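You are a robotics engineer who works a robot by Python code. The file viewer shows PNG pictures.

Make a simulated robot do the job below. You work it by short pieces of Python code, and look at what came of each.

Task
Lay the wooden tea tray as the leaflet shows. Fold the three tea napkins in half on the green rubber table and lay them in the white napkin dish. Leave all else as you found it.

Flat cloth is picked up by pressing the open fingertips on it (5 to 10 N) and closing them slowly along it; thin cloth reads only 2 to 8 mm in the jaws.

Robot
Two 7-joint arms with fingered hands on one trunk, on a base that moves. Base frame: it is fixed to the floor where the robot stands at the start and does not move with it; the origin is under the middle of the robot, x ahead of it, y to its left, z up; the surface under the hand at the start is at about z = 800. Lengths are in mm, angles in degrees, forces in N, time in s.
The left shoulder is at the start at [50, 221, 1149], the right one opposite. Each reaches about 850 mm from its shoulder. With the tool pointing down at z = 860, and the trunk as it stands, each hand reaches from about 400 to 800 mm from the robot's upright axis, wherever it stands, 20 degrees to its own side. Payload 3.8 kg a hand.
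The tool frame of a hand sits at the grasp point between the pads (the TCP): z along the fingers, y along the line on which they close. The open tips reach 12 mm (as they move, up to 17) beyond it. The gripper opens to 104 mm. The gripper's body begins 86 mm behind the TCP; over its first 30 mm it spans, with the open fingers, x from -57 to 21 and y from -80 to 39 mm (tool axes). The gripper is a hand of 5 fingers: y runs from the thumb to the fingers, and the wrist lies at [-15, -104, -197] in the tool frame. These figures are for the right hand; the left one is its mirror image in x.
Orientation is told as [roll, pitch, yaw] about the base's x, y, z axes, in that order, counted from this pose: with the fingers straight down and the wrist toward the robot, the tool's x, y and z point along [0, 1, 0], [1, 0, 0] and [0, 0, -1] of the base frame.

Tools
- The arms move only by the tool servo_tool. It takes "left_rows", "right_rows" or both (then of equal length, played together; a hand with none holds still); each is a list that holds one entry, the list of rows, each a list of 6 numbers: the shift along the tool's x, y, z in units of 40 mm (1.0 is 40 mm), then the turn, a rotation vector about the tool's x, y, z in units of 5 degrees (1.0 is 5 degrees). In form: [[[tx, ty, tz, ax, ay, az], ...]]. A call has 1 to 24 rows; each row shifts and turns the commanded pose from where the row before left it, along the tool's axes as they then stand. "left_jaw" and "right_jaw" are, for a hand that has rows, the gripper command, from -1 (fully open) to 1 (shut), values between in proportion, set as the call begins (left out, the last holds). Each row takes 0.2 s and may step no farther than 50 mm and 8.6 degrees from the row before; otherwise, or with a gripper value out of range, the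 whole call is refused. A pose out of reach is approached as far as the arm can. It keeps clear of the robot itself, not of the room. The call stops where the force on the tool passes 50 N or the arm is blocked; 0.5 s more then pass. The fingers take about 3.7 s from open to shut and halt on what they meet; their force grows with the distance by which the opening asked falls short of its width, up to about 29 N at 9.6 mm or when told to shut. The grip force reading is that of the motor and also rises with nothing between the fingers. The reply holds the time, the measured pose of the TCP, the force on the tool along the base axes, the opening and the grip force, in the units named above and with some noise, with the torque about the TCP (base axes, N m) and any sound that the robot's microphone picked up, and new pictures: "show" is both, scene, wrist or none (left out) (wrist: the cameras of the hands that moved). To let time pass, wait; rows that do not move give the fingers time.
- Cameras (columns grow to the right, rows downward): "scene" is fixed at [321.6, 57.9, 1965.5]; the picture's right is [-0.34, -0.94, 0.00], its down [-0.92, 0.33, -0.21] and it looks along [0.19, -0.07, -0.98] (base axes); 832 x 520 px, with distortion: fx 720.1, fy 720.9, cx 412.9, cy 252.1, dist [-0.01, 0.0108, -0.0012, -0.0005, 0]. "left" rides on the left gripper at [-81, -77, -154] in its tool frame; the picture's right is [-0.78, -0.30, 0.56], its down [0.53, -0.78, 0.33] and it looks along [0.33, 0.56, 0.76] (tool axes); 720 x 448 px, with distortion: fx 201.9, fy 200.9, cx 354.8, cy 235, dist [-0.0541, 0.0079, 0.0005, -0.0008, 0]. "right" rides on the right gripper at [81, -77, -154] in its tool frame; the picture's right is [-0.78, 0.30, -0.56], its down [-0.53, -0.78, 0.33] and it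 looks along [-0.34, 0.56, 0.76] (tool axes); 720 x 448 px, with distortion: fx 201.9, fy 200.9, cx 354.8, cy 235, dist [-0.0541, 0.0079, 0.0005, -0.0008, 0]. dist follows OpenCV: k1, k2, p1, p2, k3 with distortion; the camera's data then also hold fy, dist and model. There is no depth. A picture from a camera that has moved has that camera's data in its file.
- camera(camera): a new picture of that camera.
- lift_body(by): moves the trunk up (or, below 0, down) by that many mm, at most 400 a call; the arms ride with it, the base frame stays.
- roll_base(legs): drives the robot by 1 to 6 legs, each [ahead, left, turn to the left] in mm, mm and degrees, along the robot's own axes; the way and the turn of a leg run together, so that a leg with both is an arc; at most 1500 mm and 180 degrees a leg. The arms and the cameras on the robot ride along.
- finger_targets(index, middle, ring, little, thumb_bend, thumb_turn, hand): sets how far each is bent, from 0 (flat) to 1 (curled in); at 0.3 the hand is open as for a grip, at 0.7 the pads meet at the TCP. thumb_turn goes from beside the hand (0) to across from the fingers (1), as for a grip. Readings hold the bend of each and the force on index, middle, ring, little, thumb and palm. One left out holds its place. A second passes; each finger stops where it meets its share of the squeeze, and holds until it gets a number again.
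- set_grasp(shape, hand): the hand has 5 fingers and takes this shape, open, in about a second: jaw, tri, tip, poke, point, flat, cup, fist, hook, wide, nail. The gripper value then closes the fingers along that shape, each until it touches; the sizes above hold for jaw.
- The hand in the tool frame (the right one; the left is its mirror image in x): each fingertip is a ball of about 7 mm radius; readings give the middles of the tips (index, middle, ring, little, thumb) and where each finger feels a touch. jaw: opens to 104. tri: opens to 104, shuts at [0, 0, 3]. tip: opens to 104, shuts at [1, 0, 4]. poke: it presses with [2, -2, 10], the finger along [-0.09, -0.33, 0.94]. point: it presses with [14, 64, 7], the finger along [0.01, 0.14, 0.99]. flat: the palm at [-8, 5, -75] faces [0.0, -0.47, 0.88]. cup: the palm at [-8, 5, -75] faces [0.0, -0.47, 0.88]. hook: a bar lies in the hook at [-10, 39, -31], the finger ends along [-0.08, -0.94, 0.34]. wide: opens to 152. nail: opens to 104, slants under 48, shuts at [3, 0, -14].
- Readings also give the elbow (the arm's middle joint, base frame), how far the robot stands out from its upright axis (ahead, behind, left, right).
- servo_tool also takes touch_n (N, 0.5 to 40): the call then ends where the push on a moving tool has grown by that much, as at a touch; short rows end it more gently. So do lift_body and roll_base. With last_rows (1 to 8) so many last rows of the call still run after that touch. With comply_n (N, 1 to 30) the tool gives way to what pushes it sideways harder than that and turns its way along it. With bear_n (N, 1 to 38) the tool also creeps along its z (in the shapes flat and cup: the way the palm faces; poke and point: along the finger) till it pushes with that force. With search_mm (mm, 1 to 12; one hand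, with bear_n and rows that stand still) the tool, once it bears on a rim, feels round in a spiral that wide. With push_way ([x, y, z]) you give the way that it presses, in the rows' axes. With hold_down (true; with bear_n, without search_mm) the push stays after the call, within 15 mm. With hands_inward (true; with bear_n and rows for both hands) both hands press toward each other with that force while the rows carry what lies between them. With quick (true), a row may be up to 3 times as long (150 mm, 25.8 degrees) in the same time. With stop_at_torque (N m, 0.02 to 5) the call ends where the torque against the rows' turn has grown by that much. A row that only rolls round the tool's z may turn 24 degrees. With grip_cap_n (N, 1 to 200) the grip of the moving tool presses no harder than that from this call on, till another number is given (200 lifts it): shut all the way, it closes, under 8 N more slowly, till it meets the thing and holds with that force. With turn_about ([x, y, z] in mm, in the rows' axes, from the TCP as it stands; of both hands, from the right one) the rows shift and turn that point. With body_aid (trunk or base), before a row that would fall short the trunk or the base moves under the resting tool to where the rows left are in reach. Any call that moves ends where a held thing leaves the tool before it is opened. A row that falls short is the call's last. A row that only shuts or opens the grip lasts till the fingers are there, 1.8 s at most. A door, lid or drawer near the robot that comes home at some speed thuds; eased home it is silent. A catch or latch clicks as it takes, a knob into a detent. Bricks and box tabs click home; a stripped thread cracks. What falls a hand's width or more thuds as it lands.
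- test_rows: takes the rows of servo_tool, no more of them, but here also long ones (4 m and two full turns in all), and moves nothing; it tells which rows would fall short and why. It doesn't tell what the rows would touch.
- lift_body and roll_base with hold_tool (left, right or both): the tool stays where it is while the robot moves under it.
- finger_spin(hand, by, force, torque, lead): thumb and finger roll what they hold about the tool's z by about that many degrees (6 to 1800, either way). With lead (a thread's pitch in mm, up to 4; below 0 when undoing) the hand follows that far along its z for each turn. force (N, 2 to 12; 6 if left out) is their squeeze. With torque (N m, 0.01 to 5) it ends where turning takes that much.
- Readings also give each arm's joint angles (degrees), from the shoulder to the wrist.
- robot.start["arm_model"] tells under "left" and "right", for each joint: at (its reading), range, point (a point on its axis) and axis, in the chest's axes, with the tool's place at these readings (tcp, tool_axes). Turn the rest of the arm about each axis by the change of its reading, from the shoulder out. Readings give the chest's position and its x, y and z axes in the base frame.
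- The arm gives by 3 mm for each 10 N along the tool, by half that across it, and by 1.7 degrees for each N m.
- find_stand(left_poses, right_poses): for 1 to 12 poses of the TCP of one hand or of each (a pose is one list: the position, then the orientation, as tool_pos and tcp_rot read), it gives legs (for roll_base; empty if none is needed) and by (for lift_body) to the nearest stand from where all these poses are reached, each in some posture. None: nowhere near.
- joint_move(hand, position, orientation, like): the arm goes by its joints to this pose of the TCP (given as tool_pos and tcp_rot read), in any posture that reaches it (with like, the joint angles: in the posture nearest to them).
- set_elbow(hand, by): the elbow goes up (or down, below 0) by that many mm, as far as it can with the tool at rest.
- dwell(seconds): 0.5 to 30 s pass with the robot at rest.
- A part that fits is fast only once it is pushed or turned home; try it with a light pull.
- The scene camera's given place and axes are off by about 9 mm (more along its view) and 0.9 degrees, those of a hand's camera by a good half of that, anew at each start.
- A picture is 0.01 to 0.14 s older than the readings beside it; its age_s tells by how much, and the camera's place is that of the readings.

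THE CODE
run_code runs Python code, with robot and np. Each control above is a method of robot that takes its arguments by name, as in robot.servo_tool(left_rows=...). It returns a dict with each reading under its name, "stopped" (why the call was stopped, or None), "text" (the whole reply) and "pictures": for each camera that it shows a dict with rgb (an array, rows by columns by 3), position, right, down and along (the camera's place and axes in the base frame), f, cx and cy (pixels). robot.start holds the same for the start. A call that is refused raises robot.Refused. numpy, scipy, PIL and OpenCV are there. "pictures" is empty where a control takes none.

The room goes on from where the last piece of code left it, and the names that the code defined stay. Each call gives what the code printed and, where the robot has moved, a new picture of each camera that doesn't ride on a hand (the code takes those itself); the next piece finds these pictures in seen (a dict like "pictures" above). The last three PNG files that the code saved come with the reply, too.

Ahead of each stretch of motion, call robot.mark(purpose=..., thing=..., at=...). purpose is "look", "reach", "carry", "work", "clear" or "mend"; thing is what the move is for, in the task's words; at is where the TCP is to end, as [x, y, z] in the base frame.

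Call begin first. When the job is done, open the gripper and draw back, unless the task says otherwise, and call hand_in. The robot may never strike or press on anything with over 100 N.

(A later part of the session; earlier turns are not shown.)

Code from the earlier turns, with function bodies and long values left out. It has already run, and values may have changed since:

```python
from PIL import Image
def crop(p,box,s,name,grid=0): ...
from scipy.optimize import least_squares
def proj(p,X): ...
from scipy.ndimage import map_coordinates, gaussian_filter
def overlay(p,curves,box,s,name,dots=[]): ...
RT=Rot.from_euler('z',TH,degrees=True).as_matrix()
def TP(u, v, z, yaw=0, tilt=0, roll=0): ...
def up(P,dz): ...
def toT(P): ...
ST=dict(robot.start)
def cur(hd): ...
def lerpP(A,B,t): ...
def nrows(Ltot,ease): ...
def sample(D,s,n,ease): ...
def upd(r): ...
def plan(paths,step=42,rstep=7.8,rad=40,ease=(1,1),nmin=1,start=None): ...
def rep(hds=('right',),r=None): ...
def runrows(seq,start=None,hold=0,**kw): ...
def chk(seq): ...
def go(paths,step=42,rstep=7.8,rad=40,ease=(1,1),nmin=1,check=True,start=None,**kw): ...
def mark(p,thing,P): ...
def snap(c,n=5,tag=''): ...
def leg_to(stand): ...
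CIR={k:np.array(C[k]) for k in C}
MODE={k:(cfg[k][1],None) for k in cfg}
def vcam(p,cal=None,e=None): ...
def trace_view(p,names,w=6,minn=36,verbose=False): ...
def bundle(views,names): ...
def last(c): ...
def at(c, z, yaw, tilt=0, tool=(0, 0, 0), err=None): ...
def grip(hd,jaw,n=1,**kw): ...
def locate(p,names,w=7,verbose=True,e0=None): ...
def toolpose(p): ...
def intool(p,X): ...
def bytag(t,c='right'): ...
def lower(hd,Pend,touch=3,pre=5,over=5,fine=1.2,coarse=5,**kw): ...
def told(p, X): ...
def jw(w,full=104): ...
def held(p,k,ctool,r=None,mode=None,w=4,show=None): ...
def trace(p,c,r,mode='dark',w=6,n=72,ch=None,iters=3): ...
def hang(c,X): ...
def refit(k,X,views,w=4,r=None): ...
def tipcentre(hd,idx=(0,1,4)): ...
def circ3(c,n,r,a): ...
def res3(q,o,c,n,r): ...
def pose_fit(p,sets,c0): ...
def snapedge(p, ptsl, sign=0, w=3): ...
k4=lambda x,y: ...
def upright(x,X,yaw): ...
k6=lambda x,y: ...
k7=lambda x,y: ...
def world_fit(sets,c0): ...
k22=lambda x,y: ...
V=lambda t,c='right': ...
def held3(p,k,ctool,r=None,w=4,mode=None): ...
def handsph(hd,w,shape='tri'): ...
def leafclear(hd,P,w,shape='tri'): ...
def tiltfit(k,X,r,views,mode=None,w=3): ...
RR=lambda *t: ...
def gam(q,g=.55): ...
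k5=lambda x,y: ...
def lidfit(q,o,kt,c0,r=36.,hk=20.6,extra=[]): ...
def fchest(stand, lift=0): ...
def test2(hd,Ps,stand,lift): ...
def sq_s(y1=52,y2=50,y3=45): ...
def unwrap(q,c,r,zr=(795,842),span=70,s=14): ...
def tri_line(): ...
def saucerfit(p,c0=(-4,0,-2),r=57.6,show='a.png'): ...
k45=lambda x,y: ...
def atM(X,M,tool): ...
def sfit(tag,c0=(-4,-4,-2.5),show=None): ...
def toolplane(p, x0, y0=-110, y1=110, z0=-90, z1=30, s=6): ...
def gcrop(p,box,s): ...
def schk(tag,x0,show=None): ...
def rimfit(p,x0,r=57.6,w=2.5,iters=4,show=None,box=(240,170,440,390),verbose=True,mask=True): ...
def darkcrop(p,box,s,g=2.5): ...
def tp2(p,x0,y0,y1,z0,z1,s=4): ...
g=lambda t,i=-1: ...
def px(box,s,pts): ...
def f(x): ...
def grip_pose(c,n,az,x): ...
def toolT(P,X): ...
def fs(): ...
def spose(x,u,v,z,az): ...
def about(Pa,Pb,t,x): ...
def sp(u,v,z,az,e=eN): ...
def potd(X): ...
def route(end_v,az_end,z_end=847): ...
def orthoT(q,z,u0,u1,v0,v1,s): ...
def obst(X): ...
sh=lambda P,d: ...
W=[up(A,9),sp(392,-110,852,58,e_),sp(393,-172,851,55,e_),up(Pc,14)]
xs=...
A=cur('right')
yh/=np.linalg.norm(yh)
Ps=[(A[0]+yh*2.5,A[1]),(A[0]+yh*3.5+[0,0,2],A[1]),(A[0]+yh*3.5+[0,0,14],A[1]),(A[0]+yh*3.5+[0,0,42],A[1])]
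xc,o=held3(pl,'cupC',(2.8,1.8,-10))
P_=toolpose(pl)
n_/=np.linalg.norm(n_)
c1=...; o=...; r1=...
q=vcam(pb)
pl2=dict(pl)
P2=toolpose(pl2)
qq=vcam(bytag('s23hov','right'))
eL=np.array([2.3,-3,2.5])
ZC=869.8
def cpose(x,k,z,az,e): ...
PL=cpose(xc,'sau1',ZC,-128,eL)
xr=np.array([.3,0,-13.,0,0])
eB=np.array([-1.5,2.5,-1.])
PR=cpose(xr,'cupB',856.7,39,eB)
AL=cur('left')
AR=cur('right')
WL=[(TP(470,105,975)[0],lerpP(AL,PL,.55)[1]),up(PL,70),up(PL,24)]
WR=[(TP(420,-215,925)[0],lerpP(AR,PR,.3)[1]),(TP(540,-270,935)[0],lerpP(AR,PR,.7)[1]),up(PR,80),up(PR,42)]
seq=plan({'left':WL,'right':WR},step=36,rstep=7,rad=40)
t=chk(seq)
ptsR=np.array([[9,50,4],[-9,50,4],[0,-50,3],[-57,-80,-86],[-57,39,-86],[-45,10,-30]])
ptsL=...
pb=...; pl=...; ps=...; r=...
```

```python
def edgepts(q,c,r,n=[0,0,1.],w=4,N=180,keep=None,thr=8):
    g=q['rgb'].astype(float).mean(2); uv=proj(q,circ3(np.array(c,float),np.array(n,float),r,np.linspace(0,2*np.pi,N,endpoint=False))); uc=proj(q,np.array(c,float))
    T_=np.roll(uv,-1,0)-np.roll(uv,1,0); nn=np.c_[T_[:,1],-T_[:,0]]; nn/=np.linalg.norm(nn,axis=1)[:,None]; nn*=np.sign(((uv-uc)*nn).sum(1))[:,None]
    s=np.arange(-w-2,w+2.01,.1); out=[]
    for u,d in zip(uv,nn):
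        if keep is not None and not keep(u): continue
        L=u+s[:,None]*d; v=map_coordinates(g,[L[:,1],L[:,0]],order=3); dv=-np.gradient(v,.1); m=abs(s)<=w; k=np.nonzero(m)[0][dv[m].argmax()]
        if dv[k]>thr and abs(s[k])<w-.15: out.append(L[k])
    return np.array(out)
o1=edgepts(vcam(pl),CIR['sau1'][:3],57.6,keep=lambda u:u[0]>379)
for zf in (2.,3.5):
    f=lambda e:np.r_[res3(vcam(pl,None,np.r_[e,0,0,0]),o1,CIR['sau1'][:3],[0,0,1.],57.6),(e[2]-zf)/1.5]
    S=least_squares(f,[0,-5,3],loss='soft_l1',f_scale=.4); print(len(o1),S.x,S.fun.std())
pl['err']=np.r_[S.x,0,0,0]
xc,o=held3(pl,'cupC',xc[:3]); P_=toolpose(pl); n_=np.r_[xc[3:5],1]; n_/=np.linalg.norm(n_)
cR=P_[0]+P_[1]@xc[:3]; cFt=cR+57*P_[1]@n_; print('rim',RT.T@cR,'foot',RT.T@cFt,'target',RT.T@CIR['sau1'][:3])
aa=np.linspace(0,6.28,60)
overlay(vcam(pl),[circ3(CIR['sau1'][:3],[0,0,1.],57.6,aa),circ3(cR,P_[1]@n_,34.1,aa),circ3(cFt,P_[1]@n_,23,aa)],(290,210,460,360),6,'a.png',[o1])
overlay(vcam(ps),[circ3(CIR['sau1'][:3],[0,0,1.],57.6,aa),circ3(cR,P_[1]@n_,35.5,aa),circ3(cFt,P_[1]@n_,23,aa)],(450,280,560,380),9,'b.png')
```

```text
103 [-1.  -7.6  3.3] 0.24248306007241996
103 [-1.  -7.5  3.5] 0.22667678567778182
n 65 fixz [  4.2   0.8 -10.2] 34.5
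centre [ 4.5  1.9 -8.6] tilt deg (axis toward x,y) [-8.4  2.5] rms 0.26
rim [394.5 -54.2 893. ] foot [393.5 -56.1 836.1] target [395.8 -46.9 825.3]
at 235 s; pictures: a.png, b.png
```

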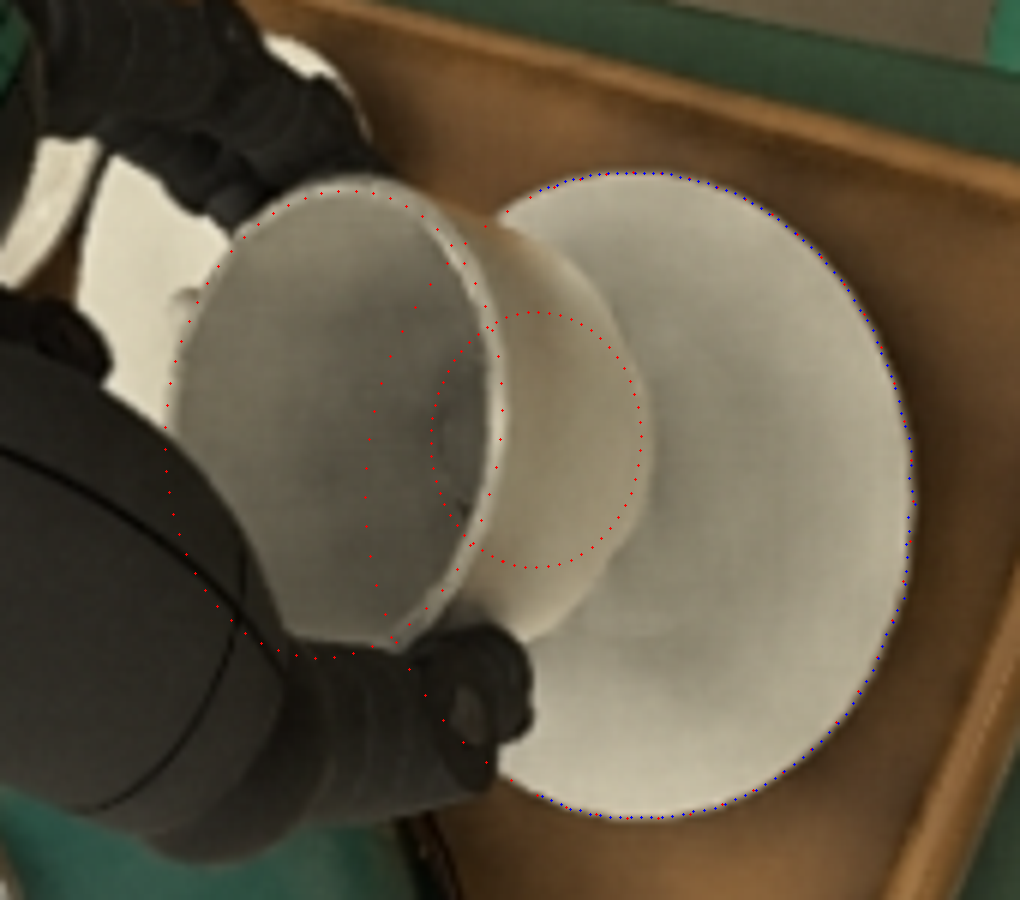

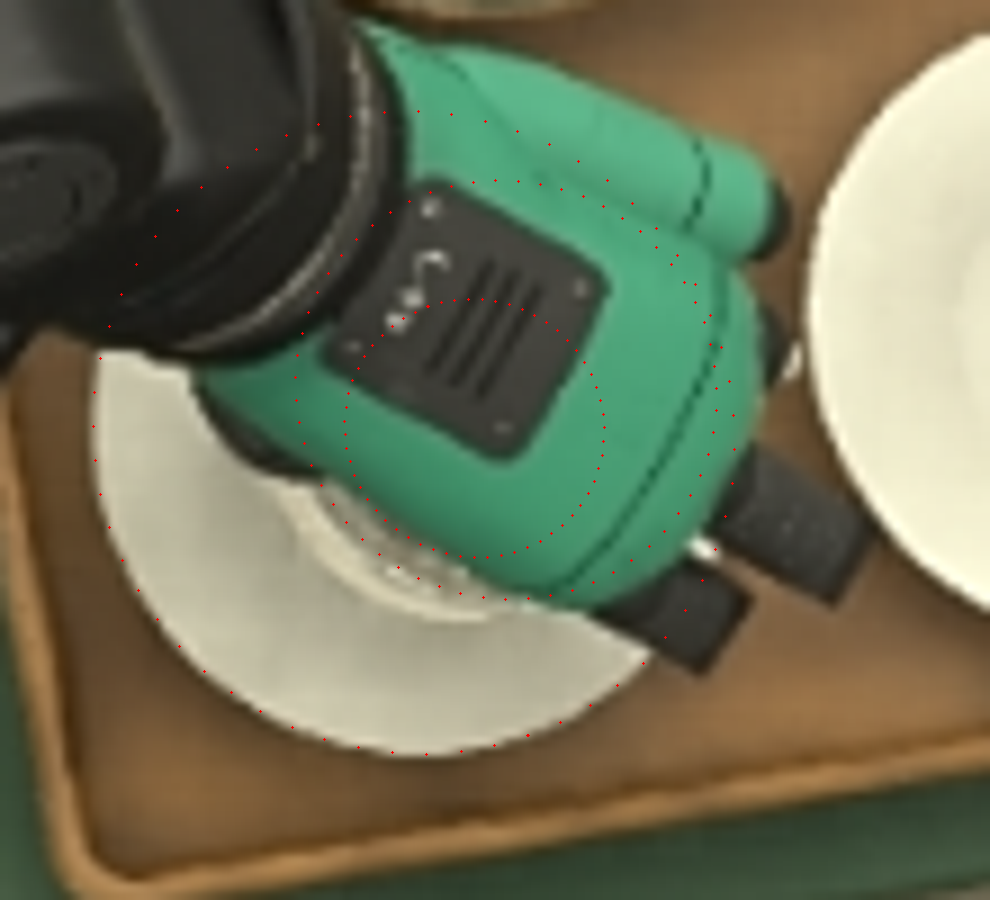

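```python
xc=np.array([2.6,.8,-10.8,np.radians(-8.8),np.radians(.6)])
AL=cur('left'); AR=cur('right')
P_=toolpose(pl); zr=(P_[0]+P_[1]@xc[:3])[2]; print('rim z',zr)
PL1=(AL[0]+RT@np.array([3.5,4.5,ZC+6-zr]),AL[1])
cB=intool(pb,CIR['cupB']); print('cupB in tool',cB); xb,o=held3(pb,'cupB',cB)
PR=(AR[0]+AR[1]@(cB-xr[:3]),AR[1]); print(toT(PL1),toT(PR))
ts=(.3,.6,.85,1)
def desc(A,B,ts): return [(np.r_[lerpP(A,B,min(1,t*1.7))[0][:2],lerpP(A,B,t)[0][2]],lerpP(A,B,min(1,t*1.7))[1]) for t in ts]
r=runrows({'left':desc(AL,PL1,ts),'right':desc(AR,PR,ts)})
snap('left',6,'cClow'); pl2=last('left'); pl2['err']=pl['err'].copy(); snap('scene',6,'cClow'); ps=last('scene'); snap('right',4,'cBat'); pb2=last('right'); pb2['err']=pb['err'].copy()
o1=edgepts(vcam(pl2),CIR['sau1'][:3],57.6,keep=lambda u:u[0]>381)
S=least_squares(lambda e:np.r_[res3(vcam(pl2,None,np.r_[e,0,0,0]),o1,CIR['sau1'][:3],[0,0,1.],57.6),(e[2]-3)/1.5],pl['err'][:3],loss='soft_l1',f_scale=.4); print(len(o1),S.x); pl2['err']=np.r_[S.x,0,0,0]
P_=toolpose(pl2); n_=np.r_[xc[3:5],1]; n_/=np.linalg.norm(n_); cR=P_[0]+P_[1]@xc[:3]; cFt=cR+57*P_[1]@n_; print('rim',RT.T@cR,'foot',RT.T@cFt)
cT=np.r_[CIR['sau1'][:2],cR[2]]
overlay(vcam(pl2),[circ3(CIR['sau1'][:3],[0,0,1.],57.6,aa),circ3(cT,[0,0,1.],34.1,aa),circ3(cT-[0,0,57],[0,0,1.],22.4,aa)],(290,210,460,360),6,'a.png')
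overlay(vcam(ps),[circ3(CIR['sau1'][:3],[0,0,1.],57.6,aa),circ3(cT,[0,0,1.],35.6,aa)],(450,280,560,380),9,'b.png')
xb,o=held3(pb2,'cupB',xr[:3]); overlay(vcam(pb2),[],(280,200,420,350),6,'c.png',[o])
```

```text
rim z 894.9298533120281
cupB in tool [ 1.5 -4.  25.2]
n 120 fixz [ 1.5 -3.7 25.2] 34.1
centre [ 1.1 -3.2 26.5] tilt deg (axis toward x,y) [-1.2  0.1] rms 0.16
[ 396.4  -38.7  861.3 -128.2   -0.4    8.7] [ 665.5 -310.7  846.4   39.1   -0.1    0.1]
left T [ 396.2  -38.2  861.7 -128.1   -0.4    8.7] F [ 0.   0.3 -1.5] w 63.5 gf 9.1 ff [4.3, 4.3, 0.1, 0.0, 8.4, 0.0] q [53, 22, -59, 109, 80, -84, -59]
right T [ 665.2 -310.3  846.3   39.1   -0.1    0.1] F [0.4 0.2 0. ] w 86.5 gf 0.2 ff [0.0, 0.0, 0.1, 0.1, 0.0, 0.0] q [61, 54, -50, 71, 88, -59, -35]
t 236.2 stopped: None {'left_touch': [[-8.0, 34.2, 4.3], [7.3, 37.3, 4.2], None, None, [-0.6, -33.3, 2.3]], "left joints allow a turn about the tool's z of": [150.0, -160.0], "right joints allow a turn about the tool's z of": [160.0, -40.0]}
85 [-1.  -7.6  2.9]
rim [396.8 -47.2 875.7] foot [396.6 -47.3 818.7]
n 79 fixz [ -0.4   0.5 -13. ] 34.1
centre [ -1.1   1.5 -11.4] tilt deg (axis toward x,y) [-1.6  0.5] rms 0.35
at 236 s; pictures: scene, a.png, b.png, c.png
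```

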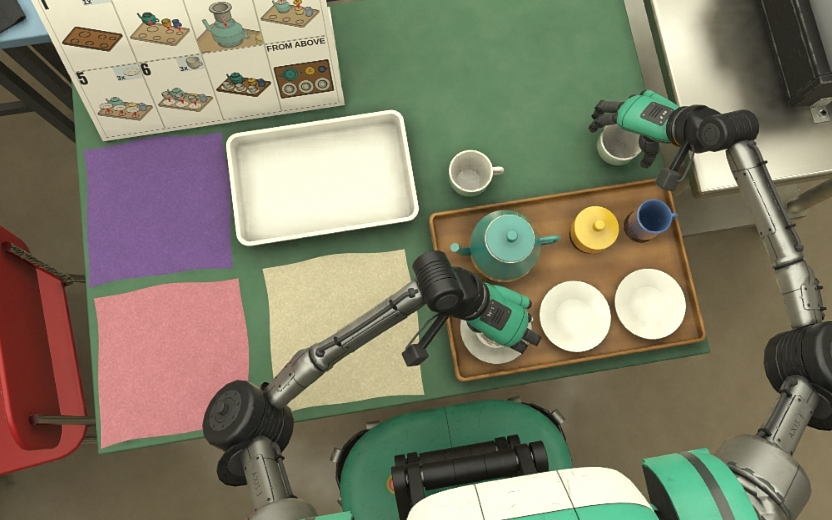

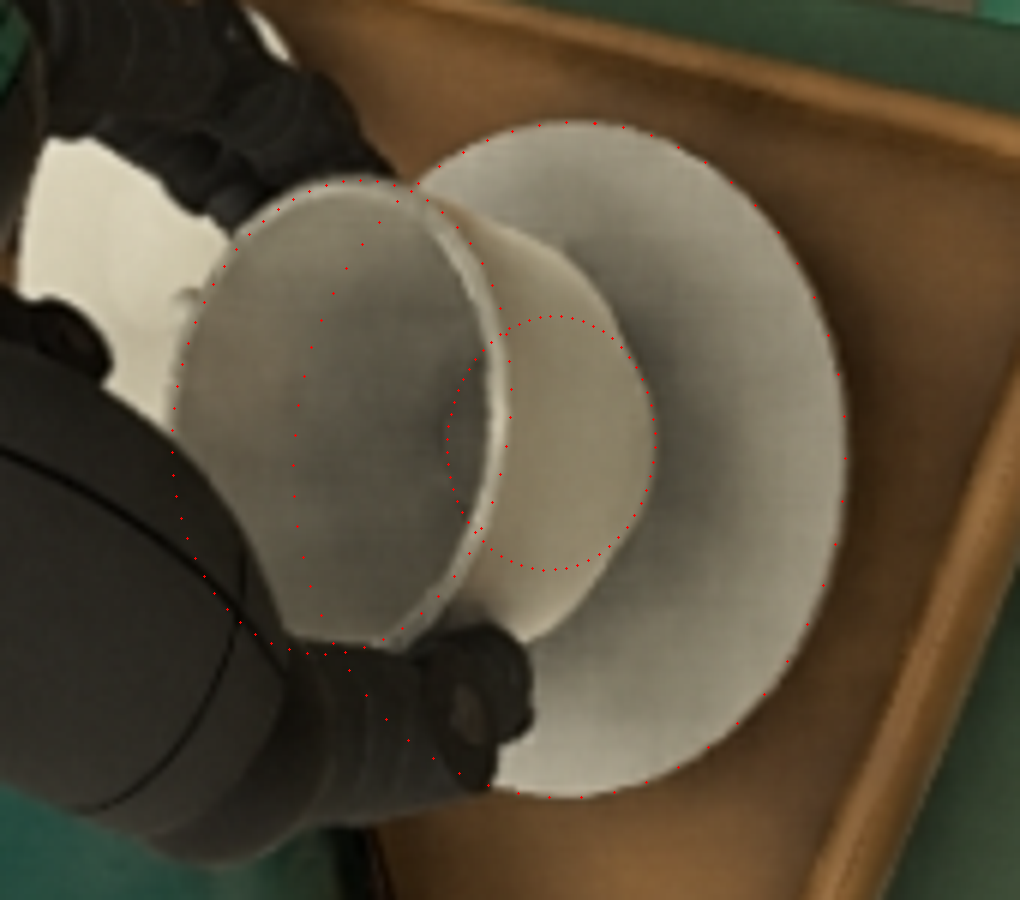

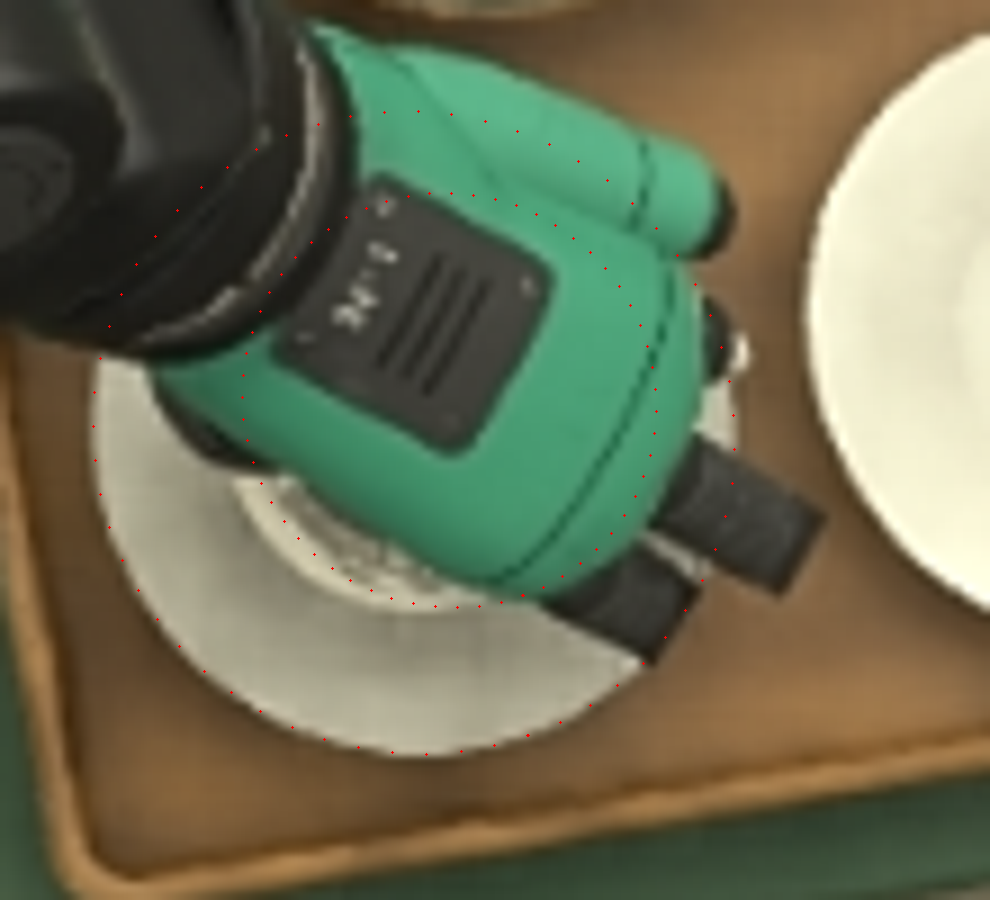

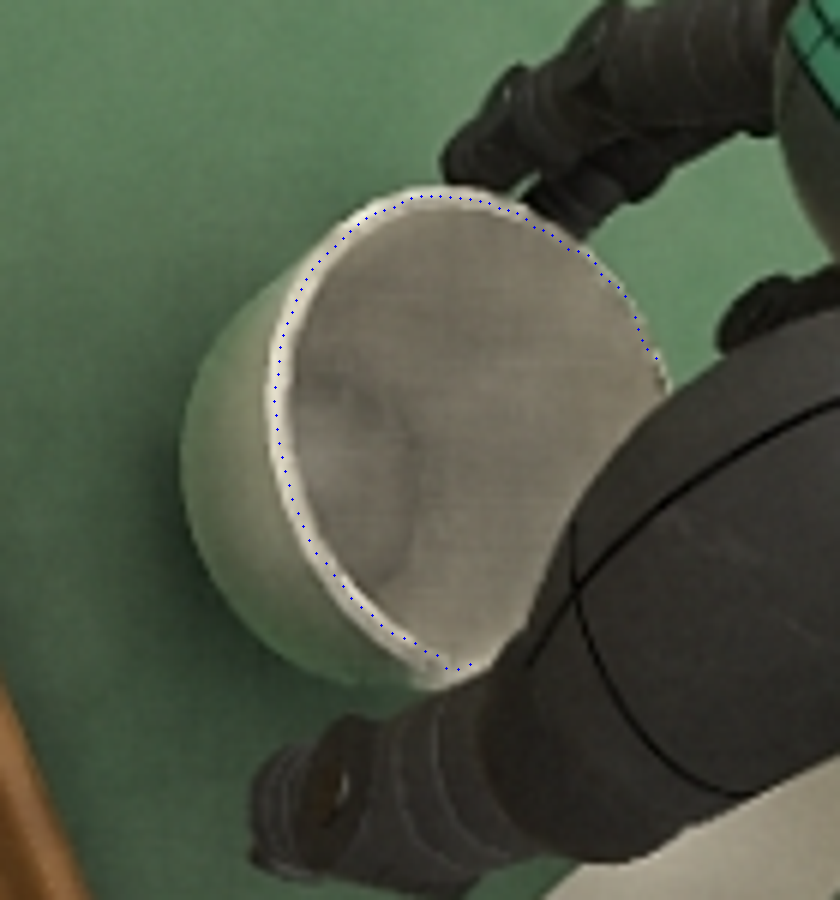

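```python
AL=cur('left'); AR=cur('right'); mark('carry','cup',up(AL,-6))
dz=[2,3.2,4.4,5.6,6.8,8,9.2,10.4]
r=runrows({'left':[up(AL,-d) for d in dz],'right':[AR]*len(dz)},touch_n=2.5,right_jaw=1,grip_cap_n=9)
snap('left',6,'cCdown'); pl2=last('left'); pl2['err']=np.array([-1,-7.6,2.9,0,0,0]); print(RT.T@(toolpose(pl2)[0]+toolpose(pl2)[1]@xc[:3]))
xc2,o=held3(pl2,'cupC',xc[:3]); print(ST['right_fingertips'],ST.get('right_touch'))
cT=np.r_[CIR['sau1'][:2],ZC]
overlay(vcam(pl2),[circ3(CIR['sau1'][:3],[0,0,1.],57.6,aa),circ3(cT,[0,0,1.],34.1,aa),circ3(cT-[0,0,57],[0,0,1.],22.4,aa)],(290,210,460,360),6,'a.png')
```

```text
left T [ 396.5  -38.2  854.8 -128.1   -0.4    8.7] F [-0.1  0.1 -0.7] w 63.4 gf 8.2 ff [4.1, 4.6, 0.0, 0.0, 8.7, 0.1] q [53, 22, -59, 109, 79, -83, -60]
right T [ 665.3 -310.   846.3   39.1   -0.1    0.1] F [0.5 0.1 0. ] w 62.4 gf 9.2 ff [4.0, 4.4, 0.0, 0.0, 8.6, 0.1] q [61, 54, -50, 71, 88, -59, -35]
t 238.3 stopped: stopped in row 8 (left hand): the force on the tool changed by as much as was asked; the commanded pose now lies on the row's line, as far along as the tool got {'left_touch': [[-7.7, 35.0, 4.3], [7.2, 36.9, 3.2], None, None, [-1.0, -32.5, 2.8]], 'right_touch': [[6.9, 35.2, 4.3], [-8.6, 34.8, 2.9], None, None, [-0.5, -32.5, 2.1]], "left joints allow a turn about the tool's z of": [150.0, -160.0], "right joints allow a turn about the tool's z of": [160.0, -40.0], 'stopped in row 8 (left hand)': "the force on the tool changed by as much as was asked; the commanded pose now lies on the row's line, as far along as the tool got"}
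[397.1 -47.1 868.8]
n 60 fixz [  3.2   0.6 -10.7] 34.5
centre [ 4.4  2.3 -8.1] tilt deg (axis toward x,y) [-7.   2.9] rms 0.31
[[8.6, 40.4, 3.8], [-9.1, 40.1, 4.0], [-25.6, -7.5, -63.6], [-36.6, -7.4, -67.6], [-0.1, -37.5, 2.7]] [[6.9, 35.2, 4.3], [-8.6, 34.8, 2.9], None, None, [-0.5, -32.5, 2.1]]
at 238 s; pictures: scene, a.png
```

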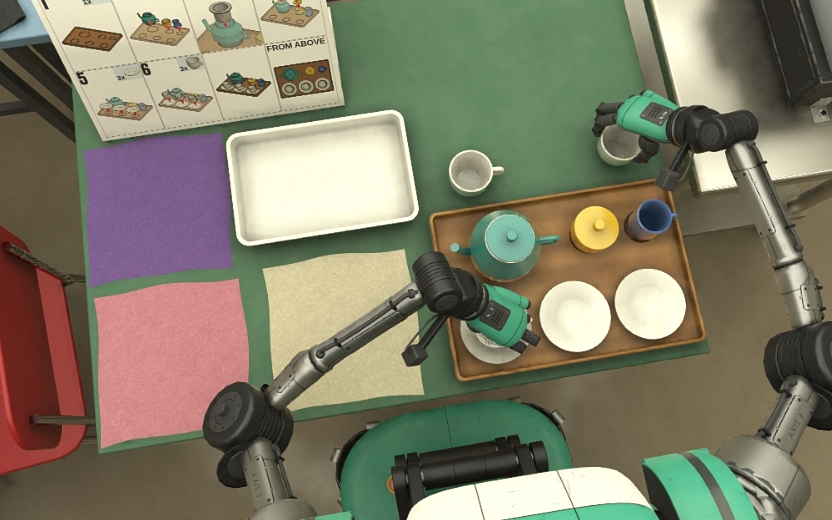

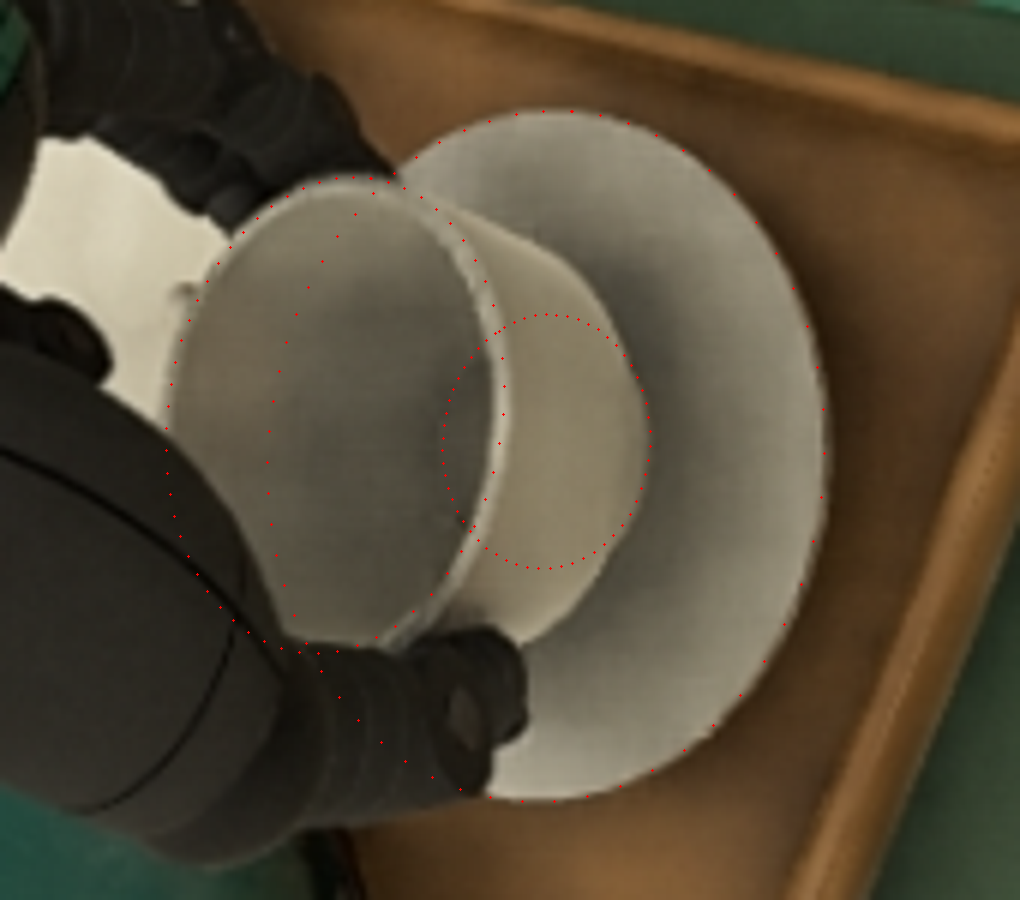

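```python
AL=cur('left'); AR=cur('right')
snap('right',5,'cBheld'); pb2=last('right'); pb2['err']=pb['err'].copy(); xb,o=held3(pb2,'cupB',xr[:3])
xb=np.array([0.,1.3,-13.,0,0]); e3=np.array([-2.4,.5,0])
PR=cpose(xb,'sau3',ZC,46,e3); PLw=TP(440,135,955,-15)
mark('carry','cup',PR)
r=runrows({'left':[AL,AL,up(AL,4)],'right':[up(AR,2),up(AR,8),up(AR,20)]},left_jaw=jw(90))
AL=cur('left'); AR=cur('right')
WL=[up(AL,55),(TP(405,20,945)[0],lerpP(AL,PLw,.35)[1]),PLw]
WR=[up(AR,70),(TP(600,-300,950)[0],AR[1]),(TP(460,-300,950)[0],PR[1]),up(PR,70),up(PR,14)]
seq=plan({'left':WL,'right':WR},step=34,rstep=7.8,rad=40); t=chk(seq); print(len(seq['left']),t)
ptsC=np.r_[ptsR,[[22*np.cos(a),22*np.sin(a),44] for a in np.linspace(0,6.28,9)],[[31*np.cos(a),31*np.sin(a),22] for a in np.linspace(0,6.28,9)]]
print([round(min(obst(toolT(P,X)) for X in ptsC)) for P in seq['right']])
print([np.round(toT(P)[:4]).tolist() for P in seq['left'][:6]])
```

```text
n 60 fixz [ -0.2  -0.4 -13. ] 33.9
centre [-1.5  1.4 -9.6] tilt deg (axis toward x,y) [-0.6  0.8] rms 0.24
left T [ 395.8  -38.2  858.5 -128.1   -0.4    8.7] F [-0.1  0.2 -0.5] w 88.9 gf 0.1 ff [0.0, 0.1, 0.0, 0.1, 0.0, 0.0] q [53, 22, -59, 109, 79, -84, -59]
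right T [ 665.2 -310.3  865.6   39.    -0.1    0.1] F [ 0.2  0.2 -1.2] w 62.4 gf 9.1 ff [4.1, 4.2, 0.0, 0.0, 8.6, 0.0] q [62, 55, -50, 72, 88, -61, -34]
t 239.4 stopped: None {'right_touch': [[6.7, 35.2, 3.2], [-7.8, 35.3, 5.0], None, None, [0.3, -32.7, 1.1]], "left joints allow a turn about the tool's z of": [150.0, -160.0], "right joints allow a turn about the tool's z of": [160.0, -40.0]}
18 every row is in reach
[67, 68, 74, 71, 54, 38, 29, 29, 26, 26, 29, 29, 39, 55, 65, 62, 61, 61]
[[396.0, -38.0, 870.0, -128.0], [396.0, -38.0, 893.0, -128.0], [398.0, -27.0, 915.0, -121.0], [399.0, -16.0, 925.0, -113.0], [401.0, -5.0, 931.0, -106.0], [403.0, 6.0, 936.0, -98.0]]
at 239 s; pictures: scene
```

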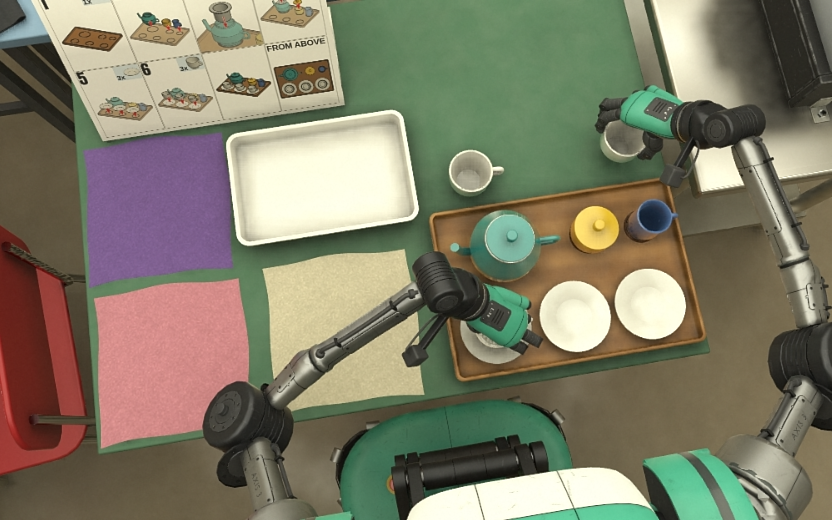

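```python
r=runrows(seq)
def cupcheck(tag,k,e0,names,x0):
    snap('right',6,tag); p=last('right'); snap('scene',6,tag); s=last('scene')
    p['err']=np.r_[e0,0,0,0]
    o1=edgepts(vcam(p),CIR[k][:3],57.6,keep=lambda u:u[0]<338 and u[1]>226)
    obs=[(o1,CIR[k][:3])]
    S=least_squares(lambda e:np.r_[np.concatenate([res3(vcam(p,None,np.r_[e,0,0,0]),o,c,[0,0,1.],57.6) for o,c in obs]),(e[2]-e0[2])/1.],e0,loss='soft_l1',f_scale=.3); p['err']=np.r_[S.x,0,0,0]; print('err',len(o1),S.x,round(S.fun.std(),2))
    P_=toolpose(p); oo,c1,r1=trace(vcam(p),P_[0]+P_[1]@x0[:3],34.1,'bright',w=4,n=120); print('cup fixz tool',intool(p,c1),round(r1,2),'world',RT.T@c1,'target',RT.T@CIR[k][:3],'d',RT.T@(CIR[k][:3]-c1))
    cT=np.r_[CIR[k][:2],c1[2]]
    overlay(vcam(p),[circ3(CIR[k][:3],[0,0,1.],57.6,aa),circ3(cT,[0,0,1.],34.1,aa),circ3(cT-[0,0,57],[0,0,1.],22.4,aa)],(260,200,420,360),6,'a.png',[o1])
    u=proj(vcam(s),CIR[k][:3]).astype(int); overlay(vcam(s),[circ3(CIR[k][:3],[0,0,1.],57.6,aa),circ3(cT,[0,0,1.],35.6,aa)],(u[0]-45,u[1]-50,u[0]+65,u[1]+50),9,'b.png')
    return p,c1
pb,cB=cupcheck('cBhov','sau3',e3,[],xb)
ps=last('scene'); o,c1,r1=trace(vcam(ps),np.r_[CIR['sau1'][:2],869.5],34.1,'bright',w=4); print('cupC',len(o),RT.T@c1,r1)
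crop(ps,(440,270,720,380),5,'c.png')
```

```text
left T [439.8 135.1 955.9 -14.9   0.3   0.1] F [ 0.2 -0.4 -0.2] w 89.5 gf 0.0 ff [0.1, 0.1, 0.0, 0.0, 0.1, 0.0] q [44, 45, -37, 144, 40, -101, 49]
right T [ 394.7 -304.2  871.7   46.2   -0.2    0. ] F [ 0.3  0.3 -0.9] w 62.4 gf 9.5 ff [4.9, 4.3, 0.0, 0.0, 9.0, 0.0] q [50, 112, -67, 130, 116, -32, -44]
t 243.7 stopped: None {'right_touch': [[5.8, 34.6, 3.4], [-9.8, 34.7, 3.7], None, None, [1.1, -32.1, 2.0]], "left joints allow a turn about the tool's z of": [230.0, -100.0], "right joints allow a turn about the tool's z of": [10.0, -170.0]}
err 99 [-1.   1.8  0. ] 0.12
cup fixz tool [  0.7  -0.4 -13. ] 33.31 world [ 392.6 -302.4  884.7] target [ 393.7 -302.7  825.3] d [  1.   -0.3 -59.4]
cupC 71 [397.1 -45.2 869.5] 34.37173425366054
at 244 s; pictures: scene, a.png, b.png, c.png
```

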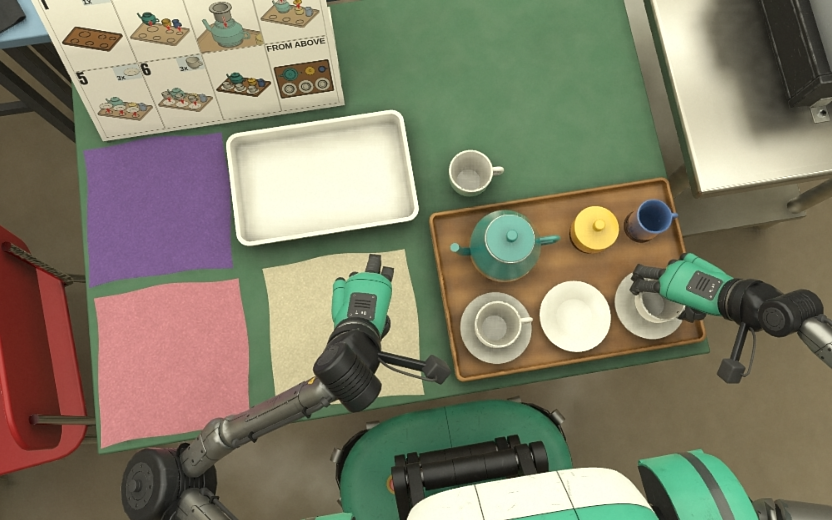

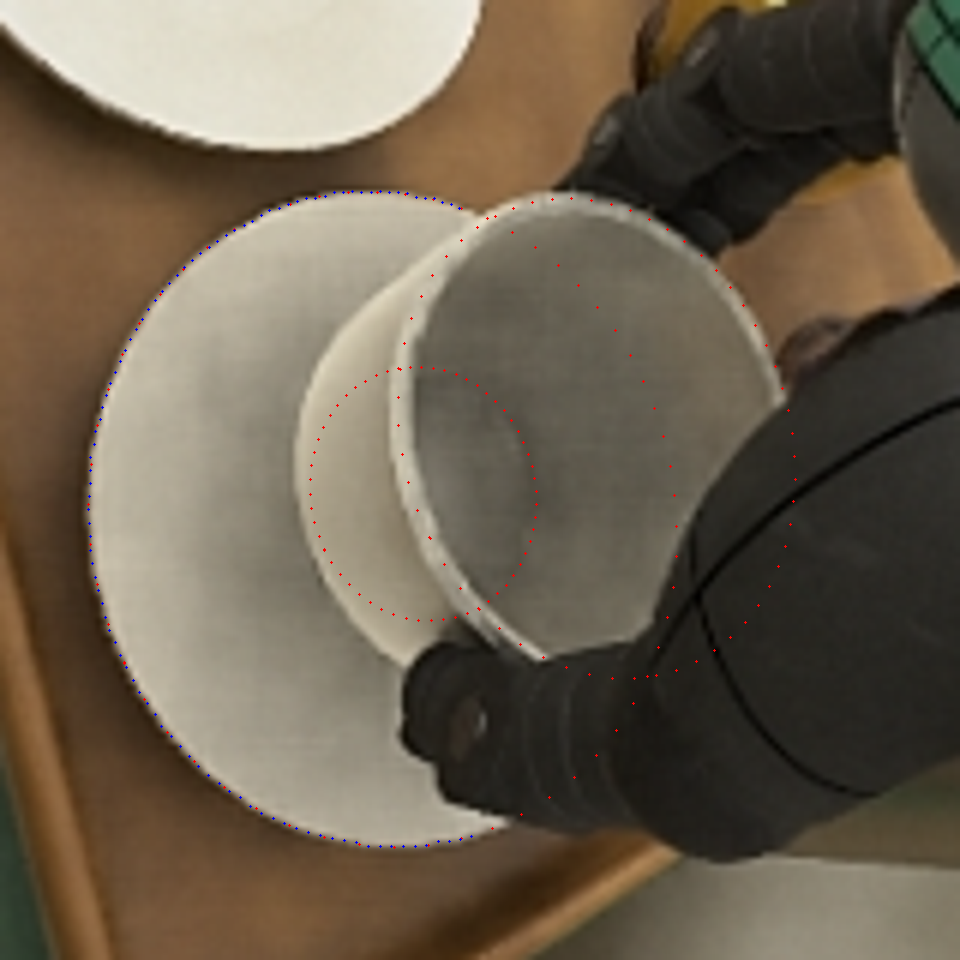

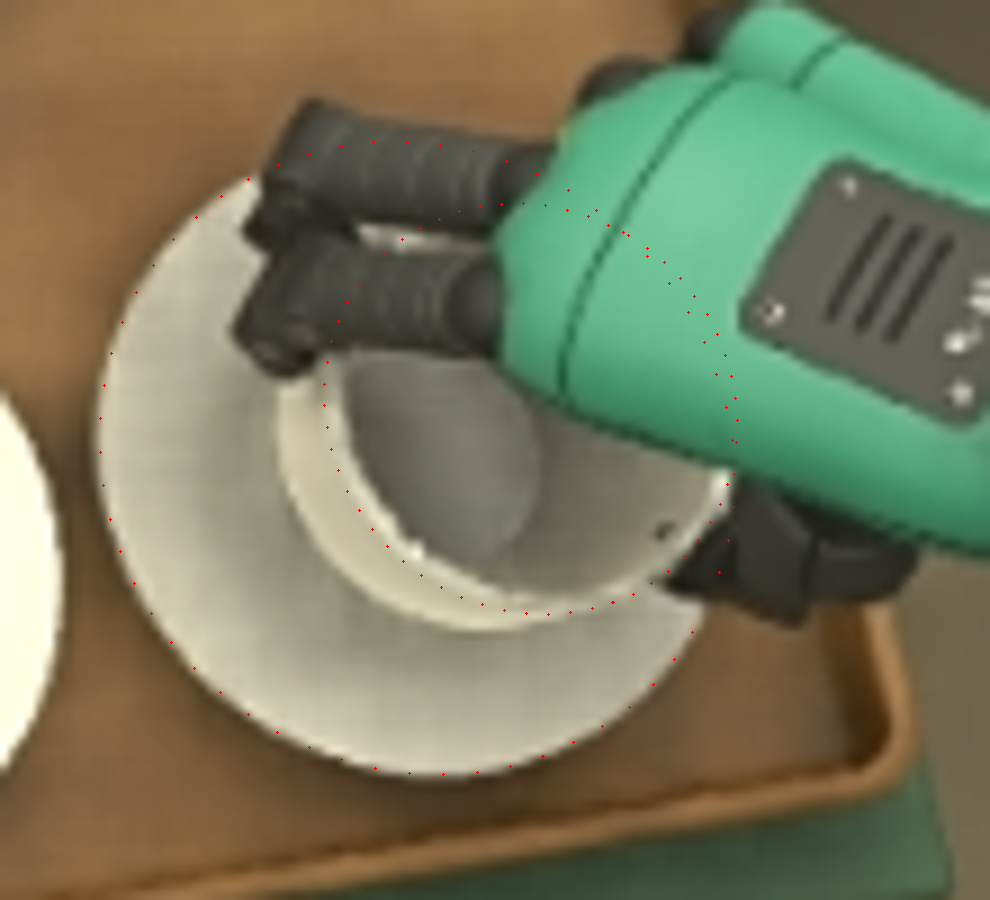

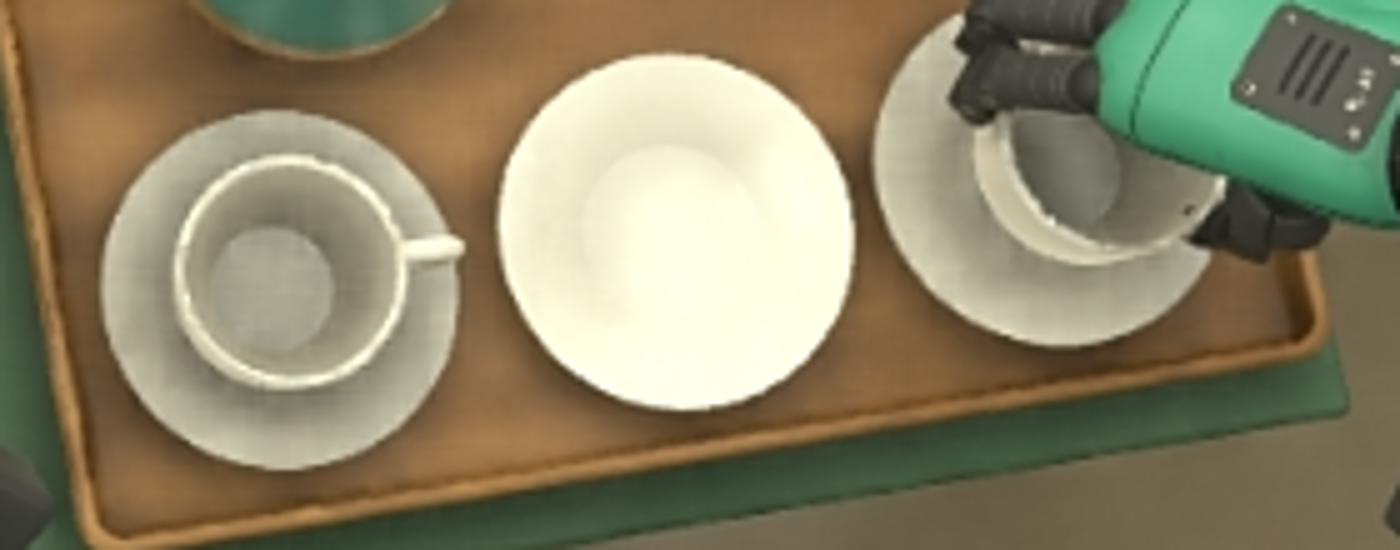

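```python
A=cur('right'); Pend=(A[0]+RT@np.array([.6,-.2,-15.2]),A[1]); mark('carry','cup',Pend)
r=lower('right',Pend,touch=2.2,pre=4,over=4)
zend=cur('right')[0][2]; print('dz',zend-Pend[0][2])
assert r['stopped'] and abs(zend-Pend[0][2])<3
A=cur('right'); CIR['cupA'][:2]=(RT@np.array([653.1,-50.1,0]))[:2]
eA=np.array([-1.,3.,-1.3]); PA=cpose(xr,'cupA',856.6,45,eA)
mark('clear','cup',up(A,60))
r=runrows({'right':[A,A,up(A,4)]},right_jaw=jw(88))
A=cur('right')
W=[up(A,62),(TP(480,-262,935)[0],A[1]),(TP(600,-150,945)[0],PA[1]),up(PA,85),up(PA,40)]
seq=plan({'right':W},step=44,rad=45); t=chk(seq); print(len(seq['right']),t); print([round(min(obst(toolT(P,X)) for X in ptsR)) for P in seq['right']])
if 'short' not in t:
    mark('reach','cup',PA); r=runrows(seq)
    snap('right',5,'cAover'); pb=last('right'); locate(pb,['cupA'],e0=np.r_[eA,0,0,0]); cA=intool(pb,CIR['cupA']); print(cA)
    snap('scene',5,'cAover'); ps=last('scene'); o,c1,r1=trace(vcam(ps),np.r_[CIR['sau3'][:2],869.5],34.1,'bright',w=4); print('cupB',len(o),RT.T@c1,r1)
    crop(ps,(440,250,720,380),5,'c.png'); overlay(vcam(pb),[circ3(CIR['cupA'][:3],[0,0,1.],34.1,aa)],(260,200,420,360),5,'a.png')
```

```text
right T [ 395.7 -304.6  859.7   46.2   -0.3   -0.1] F [0.3 0.1 0. ] w 63.8 gf 8.7 ff [4.4, 4.2, 0.0, 0.1, 8.8, 0.0] q [49, 111, -68, 130, 115, -30, -44]
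t 245.5 stopped: stopped in row 7 (right hand): the force on the tool changed by as much as was asked; the commanded pose now lies on the row's line, as far along as the tool got {'right_touch': [[6.6, 35.4, 4.2], [-9.5, 34.1, 4.0], None, None, [0.8, -33.2, 2.5]], "right joints allow a turn about the tool's z of": [10.0, -170.0], 'stopped in row 7 (right hand)': "the force on the tool changed by as much as was asked; the commanded pose now lies on the row's line, as far along as the tool got"}
dz 3.2000000000000455
Traceback (most recent call last):
  File "code128", line 4, in <module>
    assert r['stopped'] and abs(zend-Pend[0][2])<3
           ^^^^^^^^^^^^^^^^^^^^^^^^^^^^^^^^^^^^^^^
AssertionError
at 246 s; pictures: scene
```

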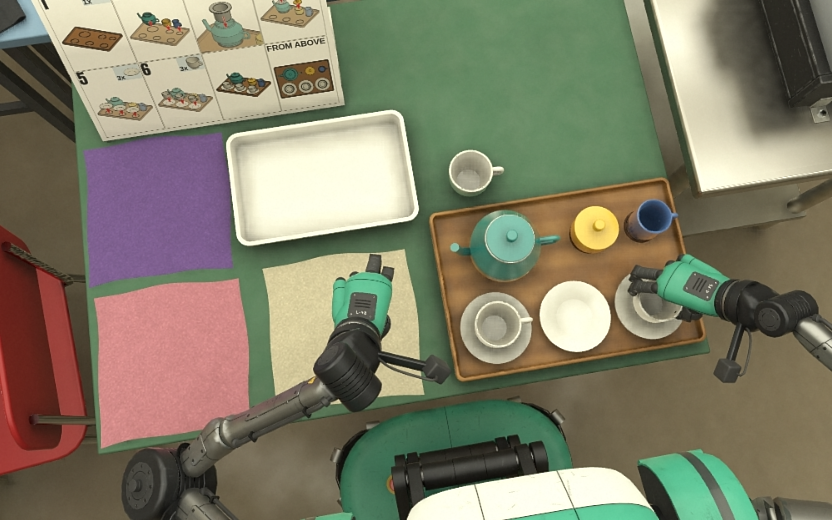

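```python
pb,cB=cupcheck('cBdown','sau3',np.array([-1,1.8,0.]),[],np.array([0,1,-10.,0,0]))
xb2,o=held3(pb,'cupB',(0,1,-10)); P_=toolpose(pb); print(RT.T@(P_[0]+P_[1]@xb2[:3]))
```

```text
err 94 [-1.2  1.8  0.3] 0.13
cup fixz tool [ -1.7   0.5 -10. ] 34.66 world [ 395.7 -303.8  870. ] target [ 393.7 -302.7  825.3] d [ -2.1   1.2 -44.7]
n 76 fixz [ -1.7   0.4 -10. ] 34.7
centre [ -0.2  -1.  -13.3] tilt deg (axis toward x,y) [-2.8 -2.3] rms 0.36
[ 393.6 -303.8  873.3]
at 246 s; pictures: a.png, b.png
```

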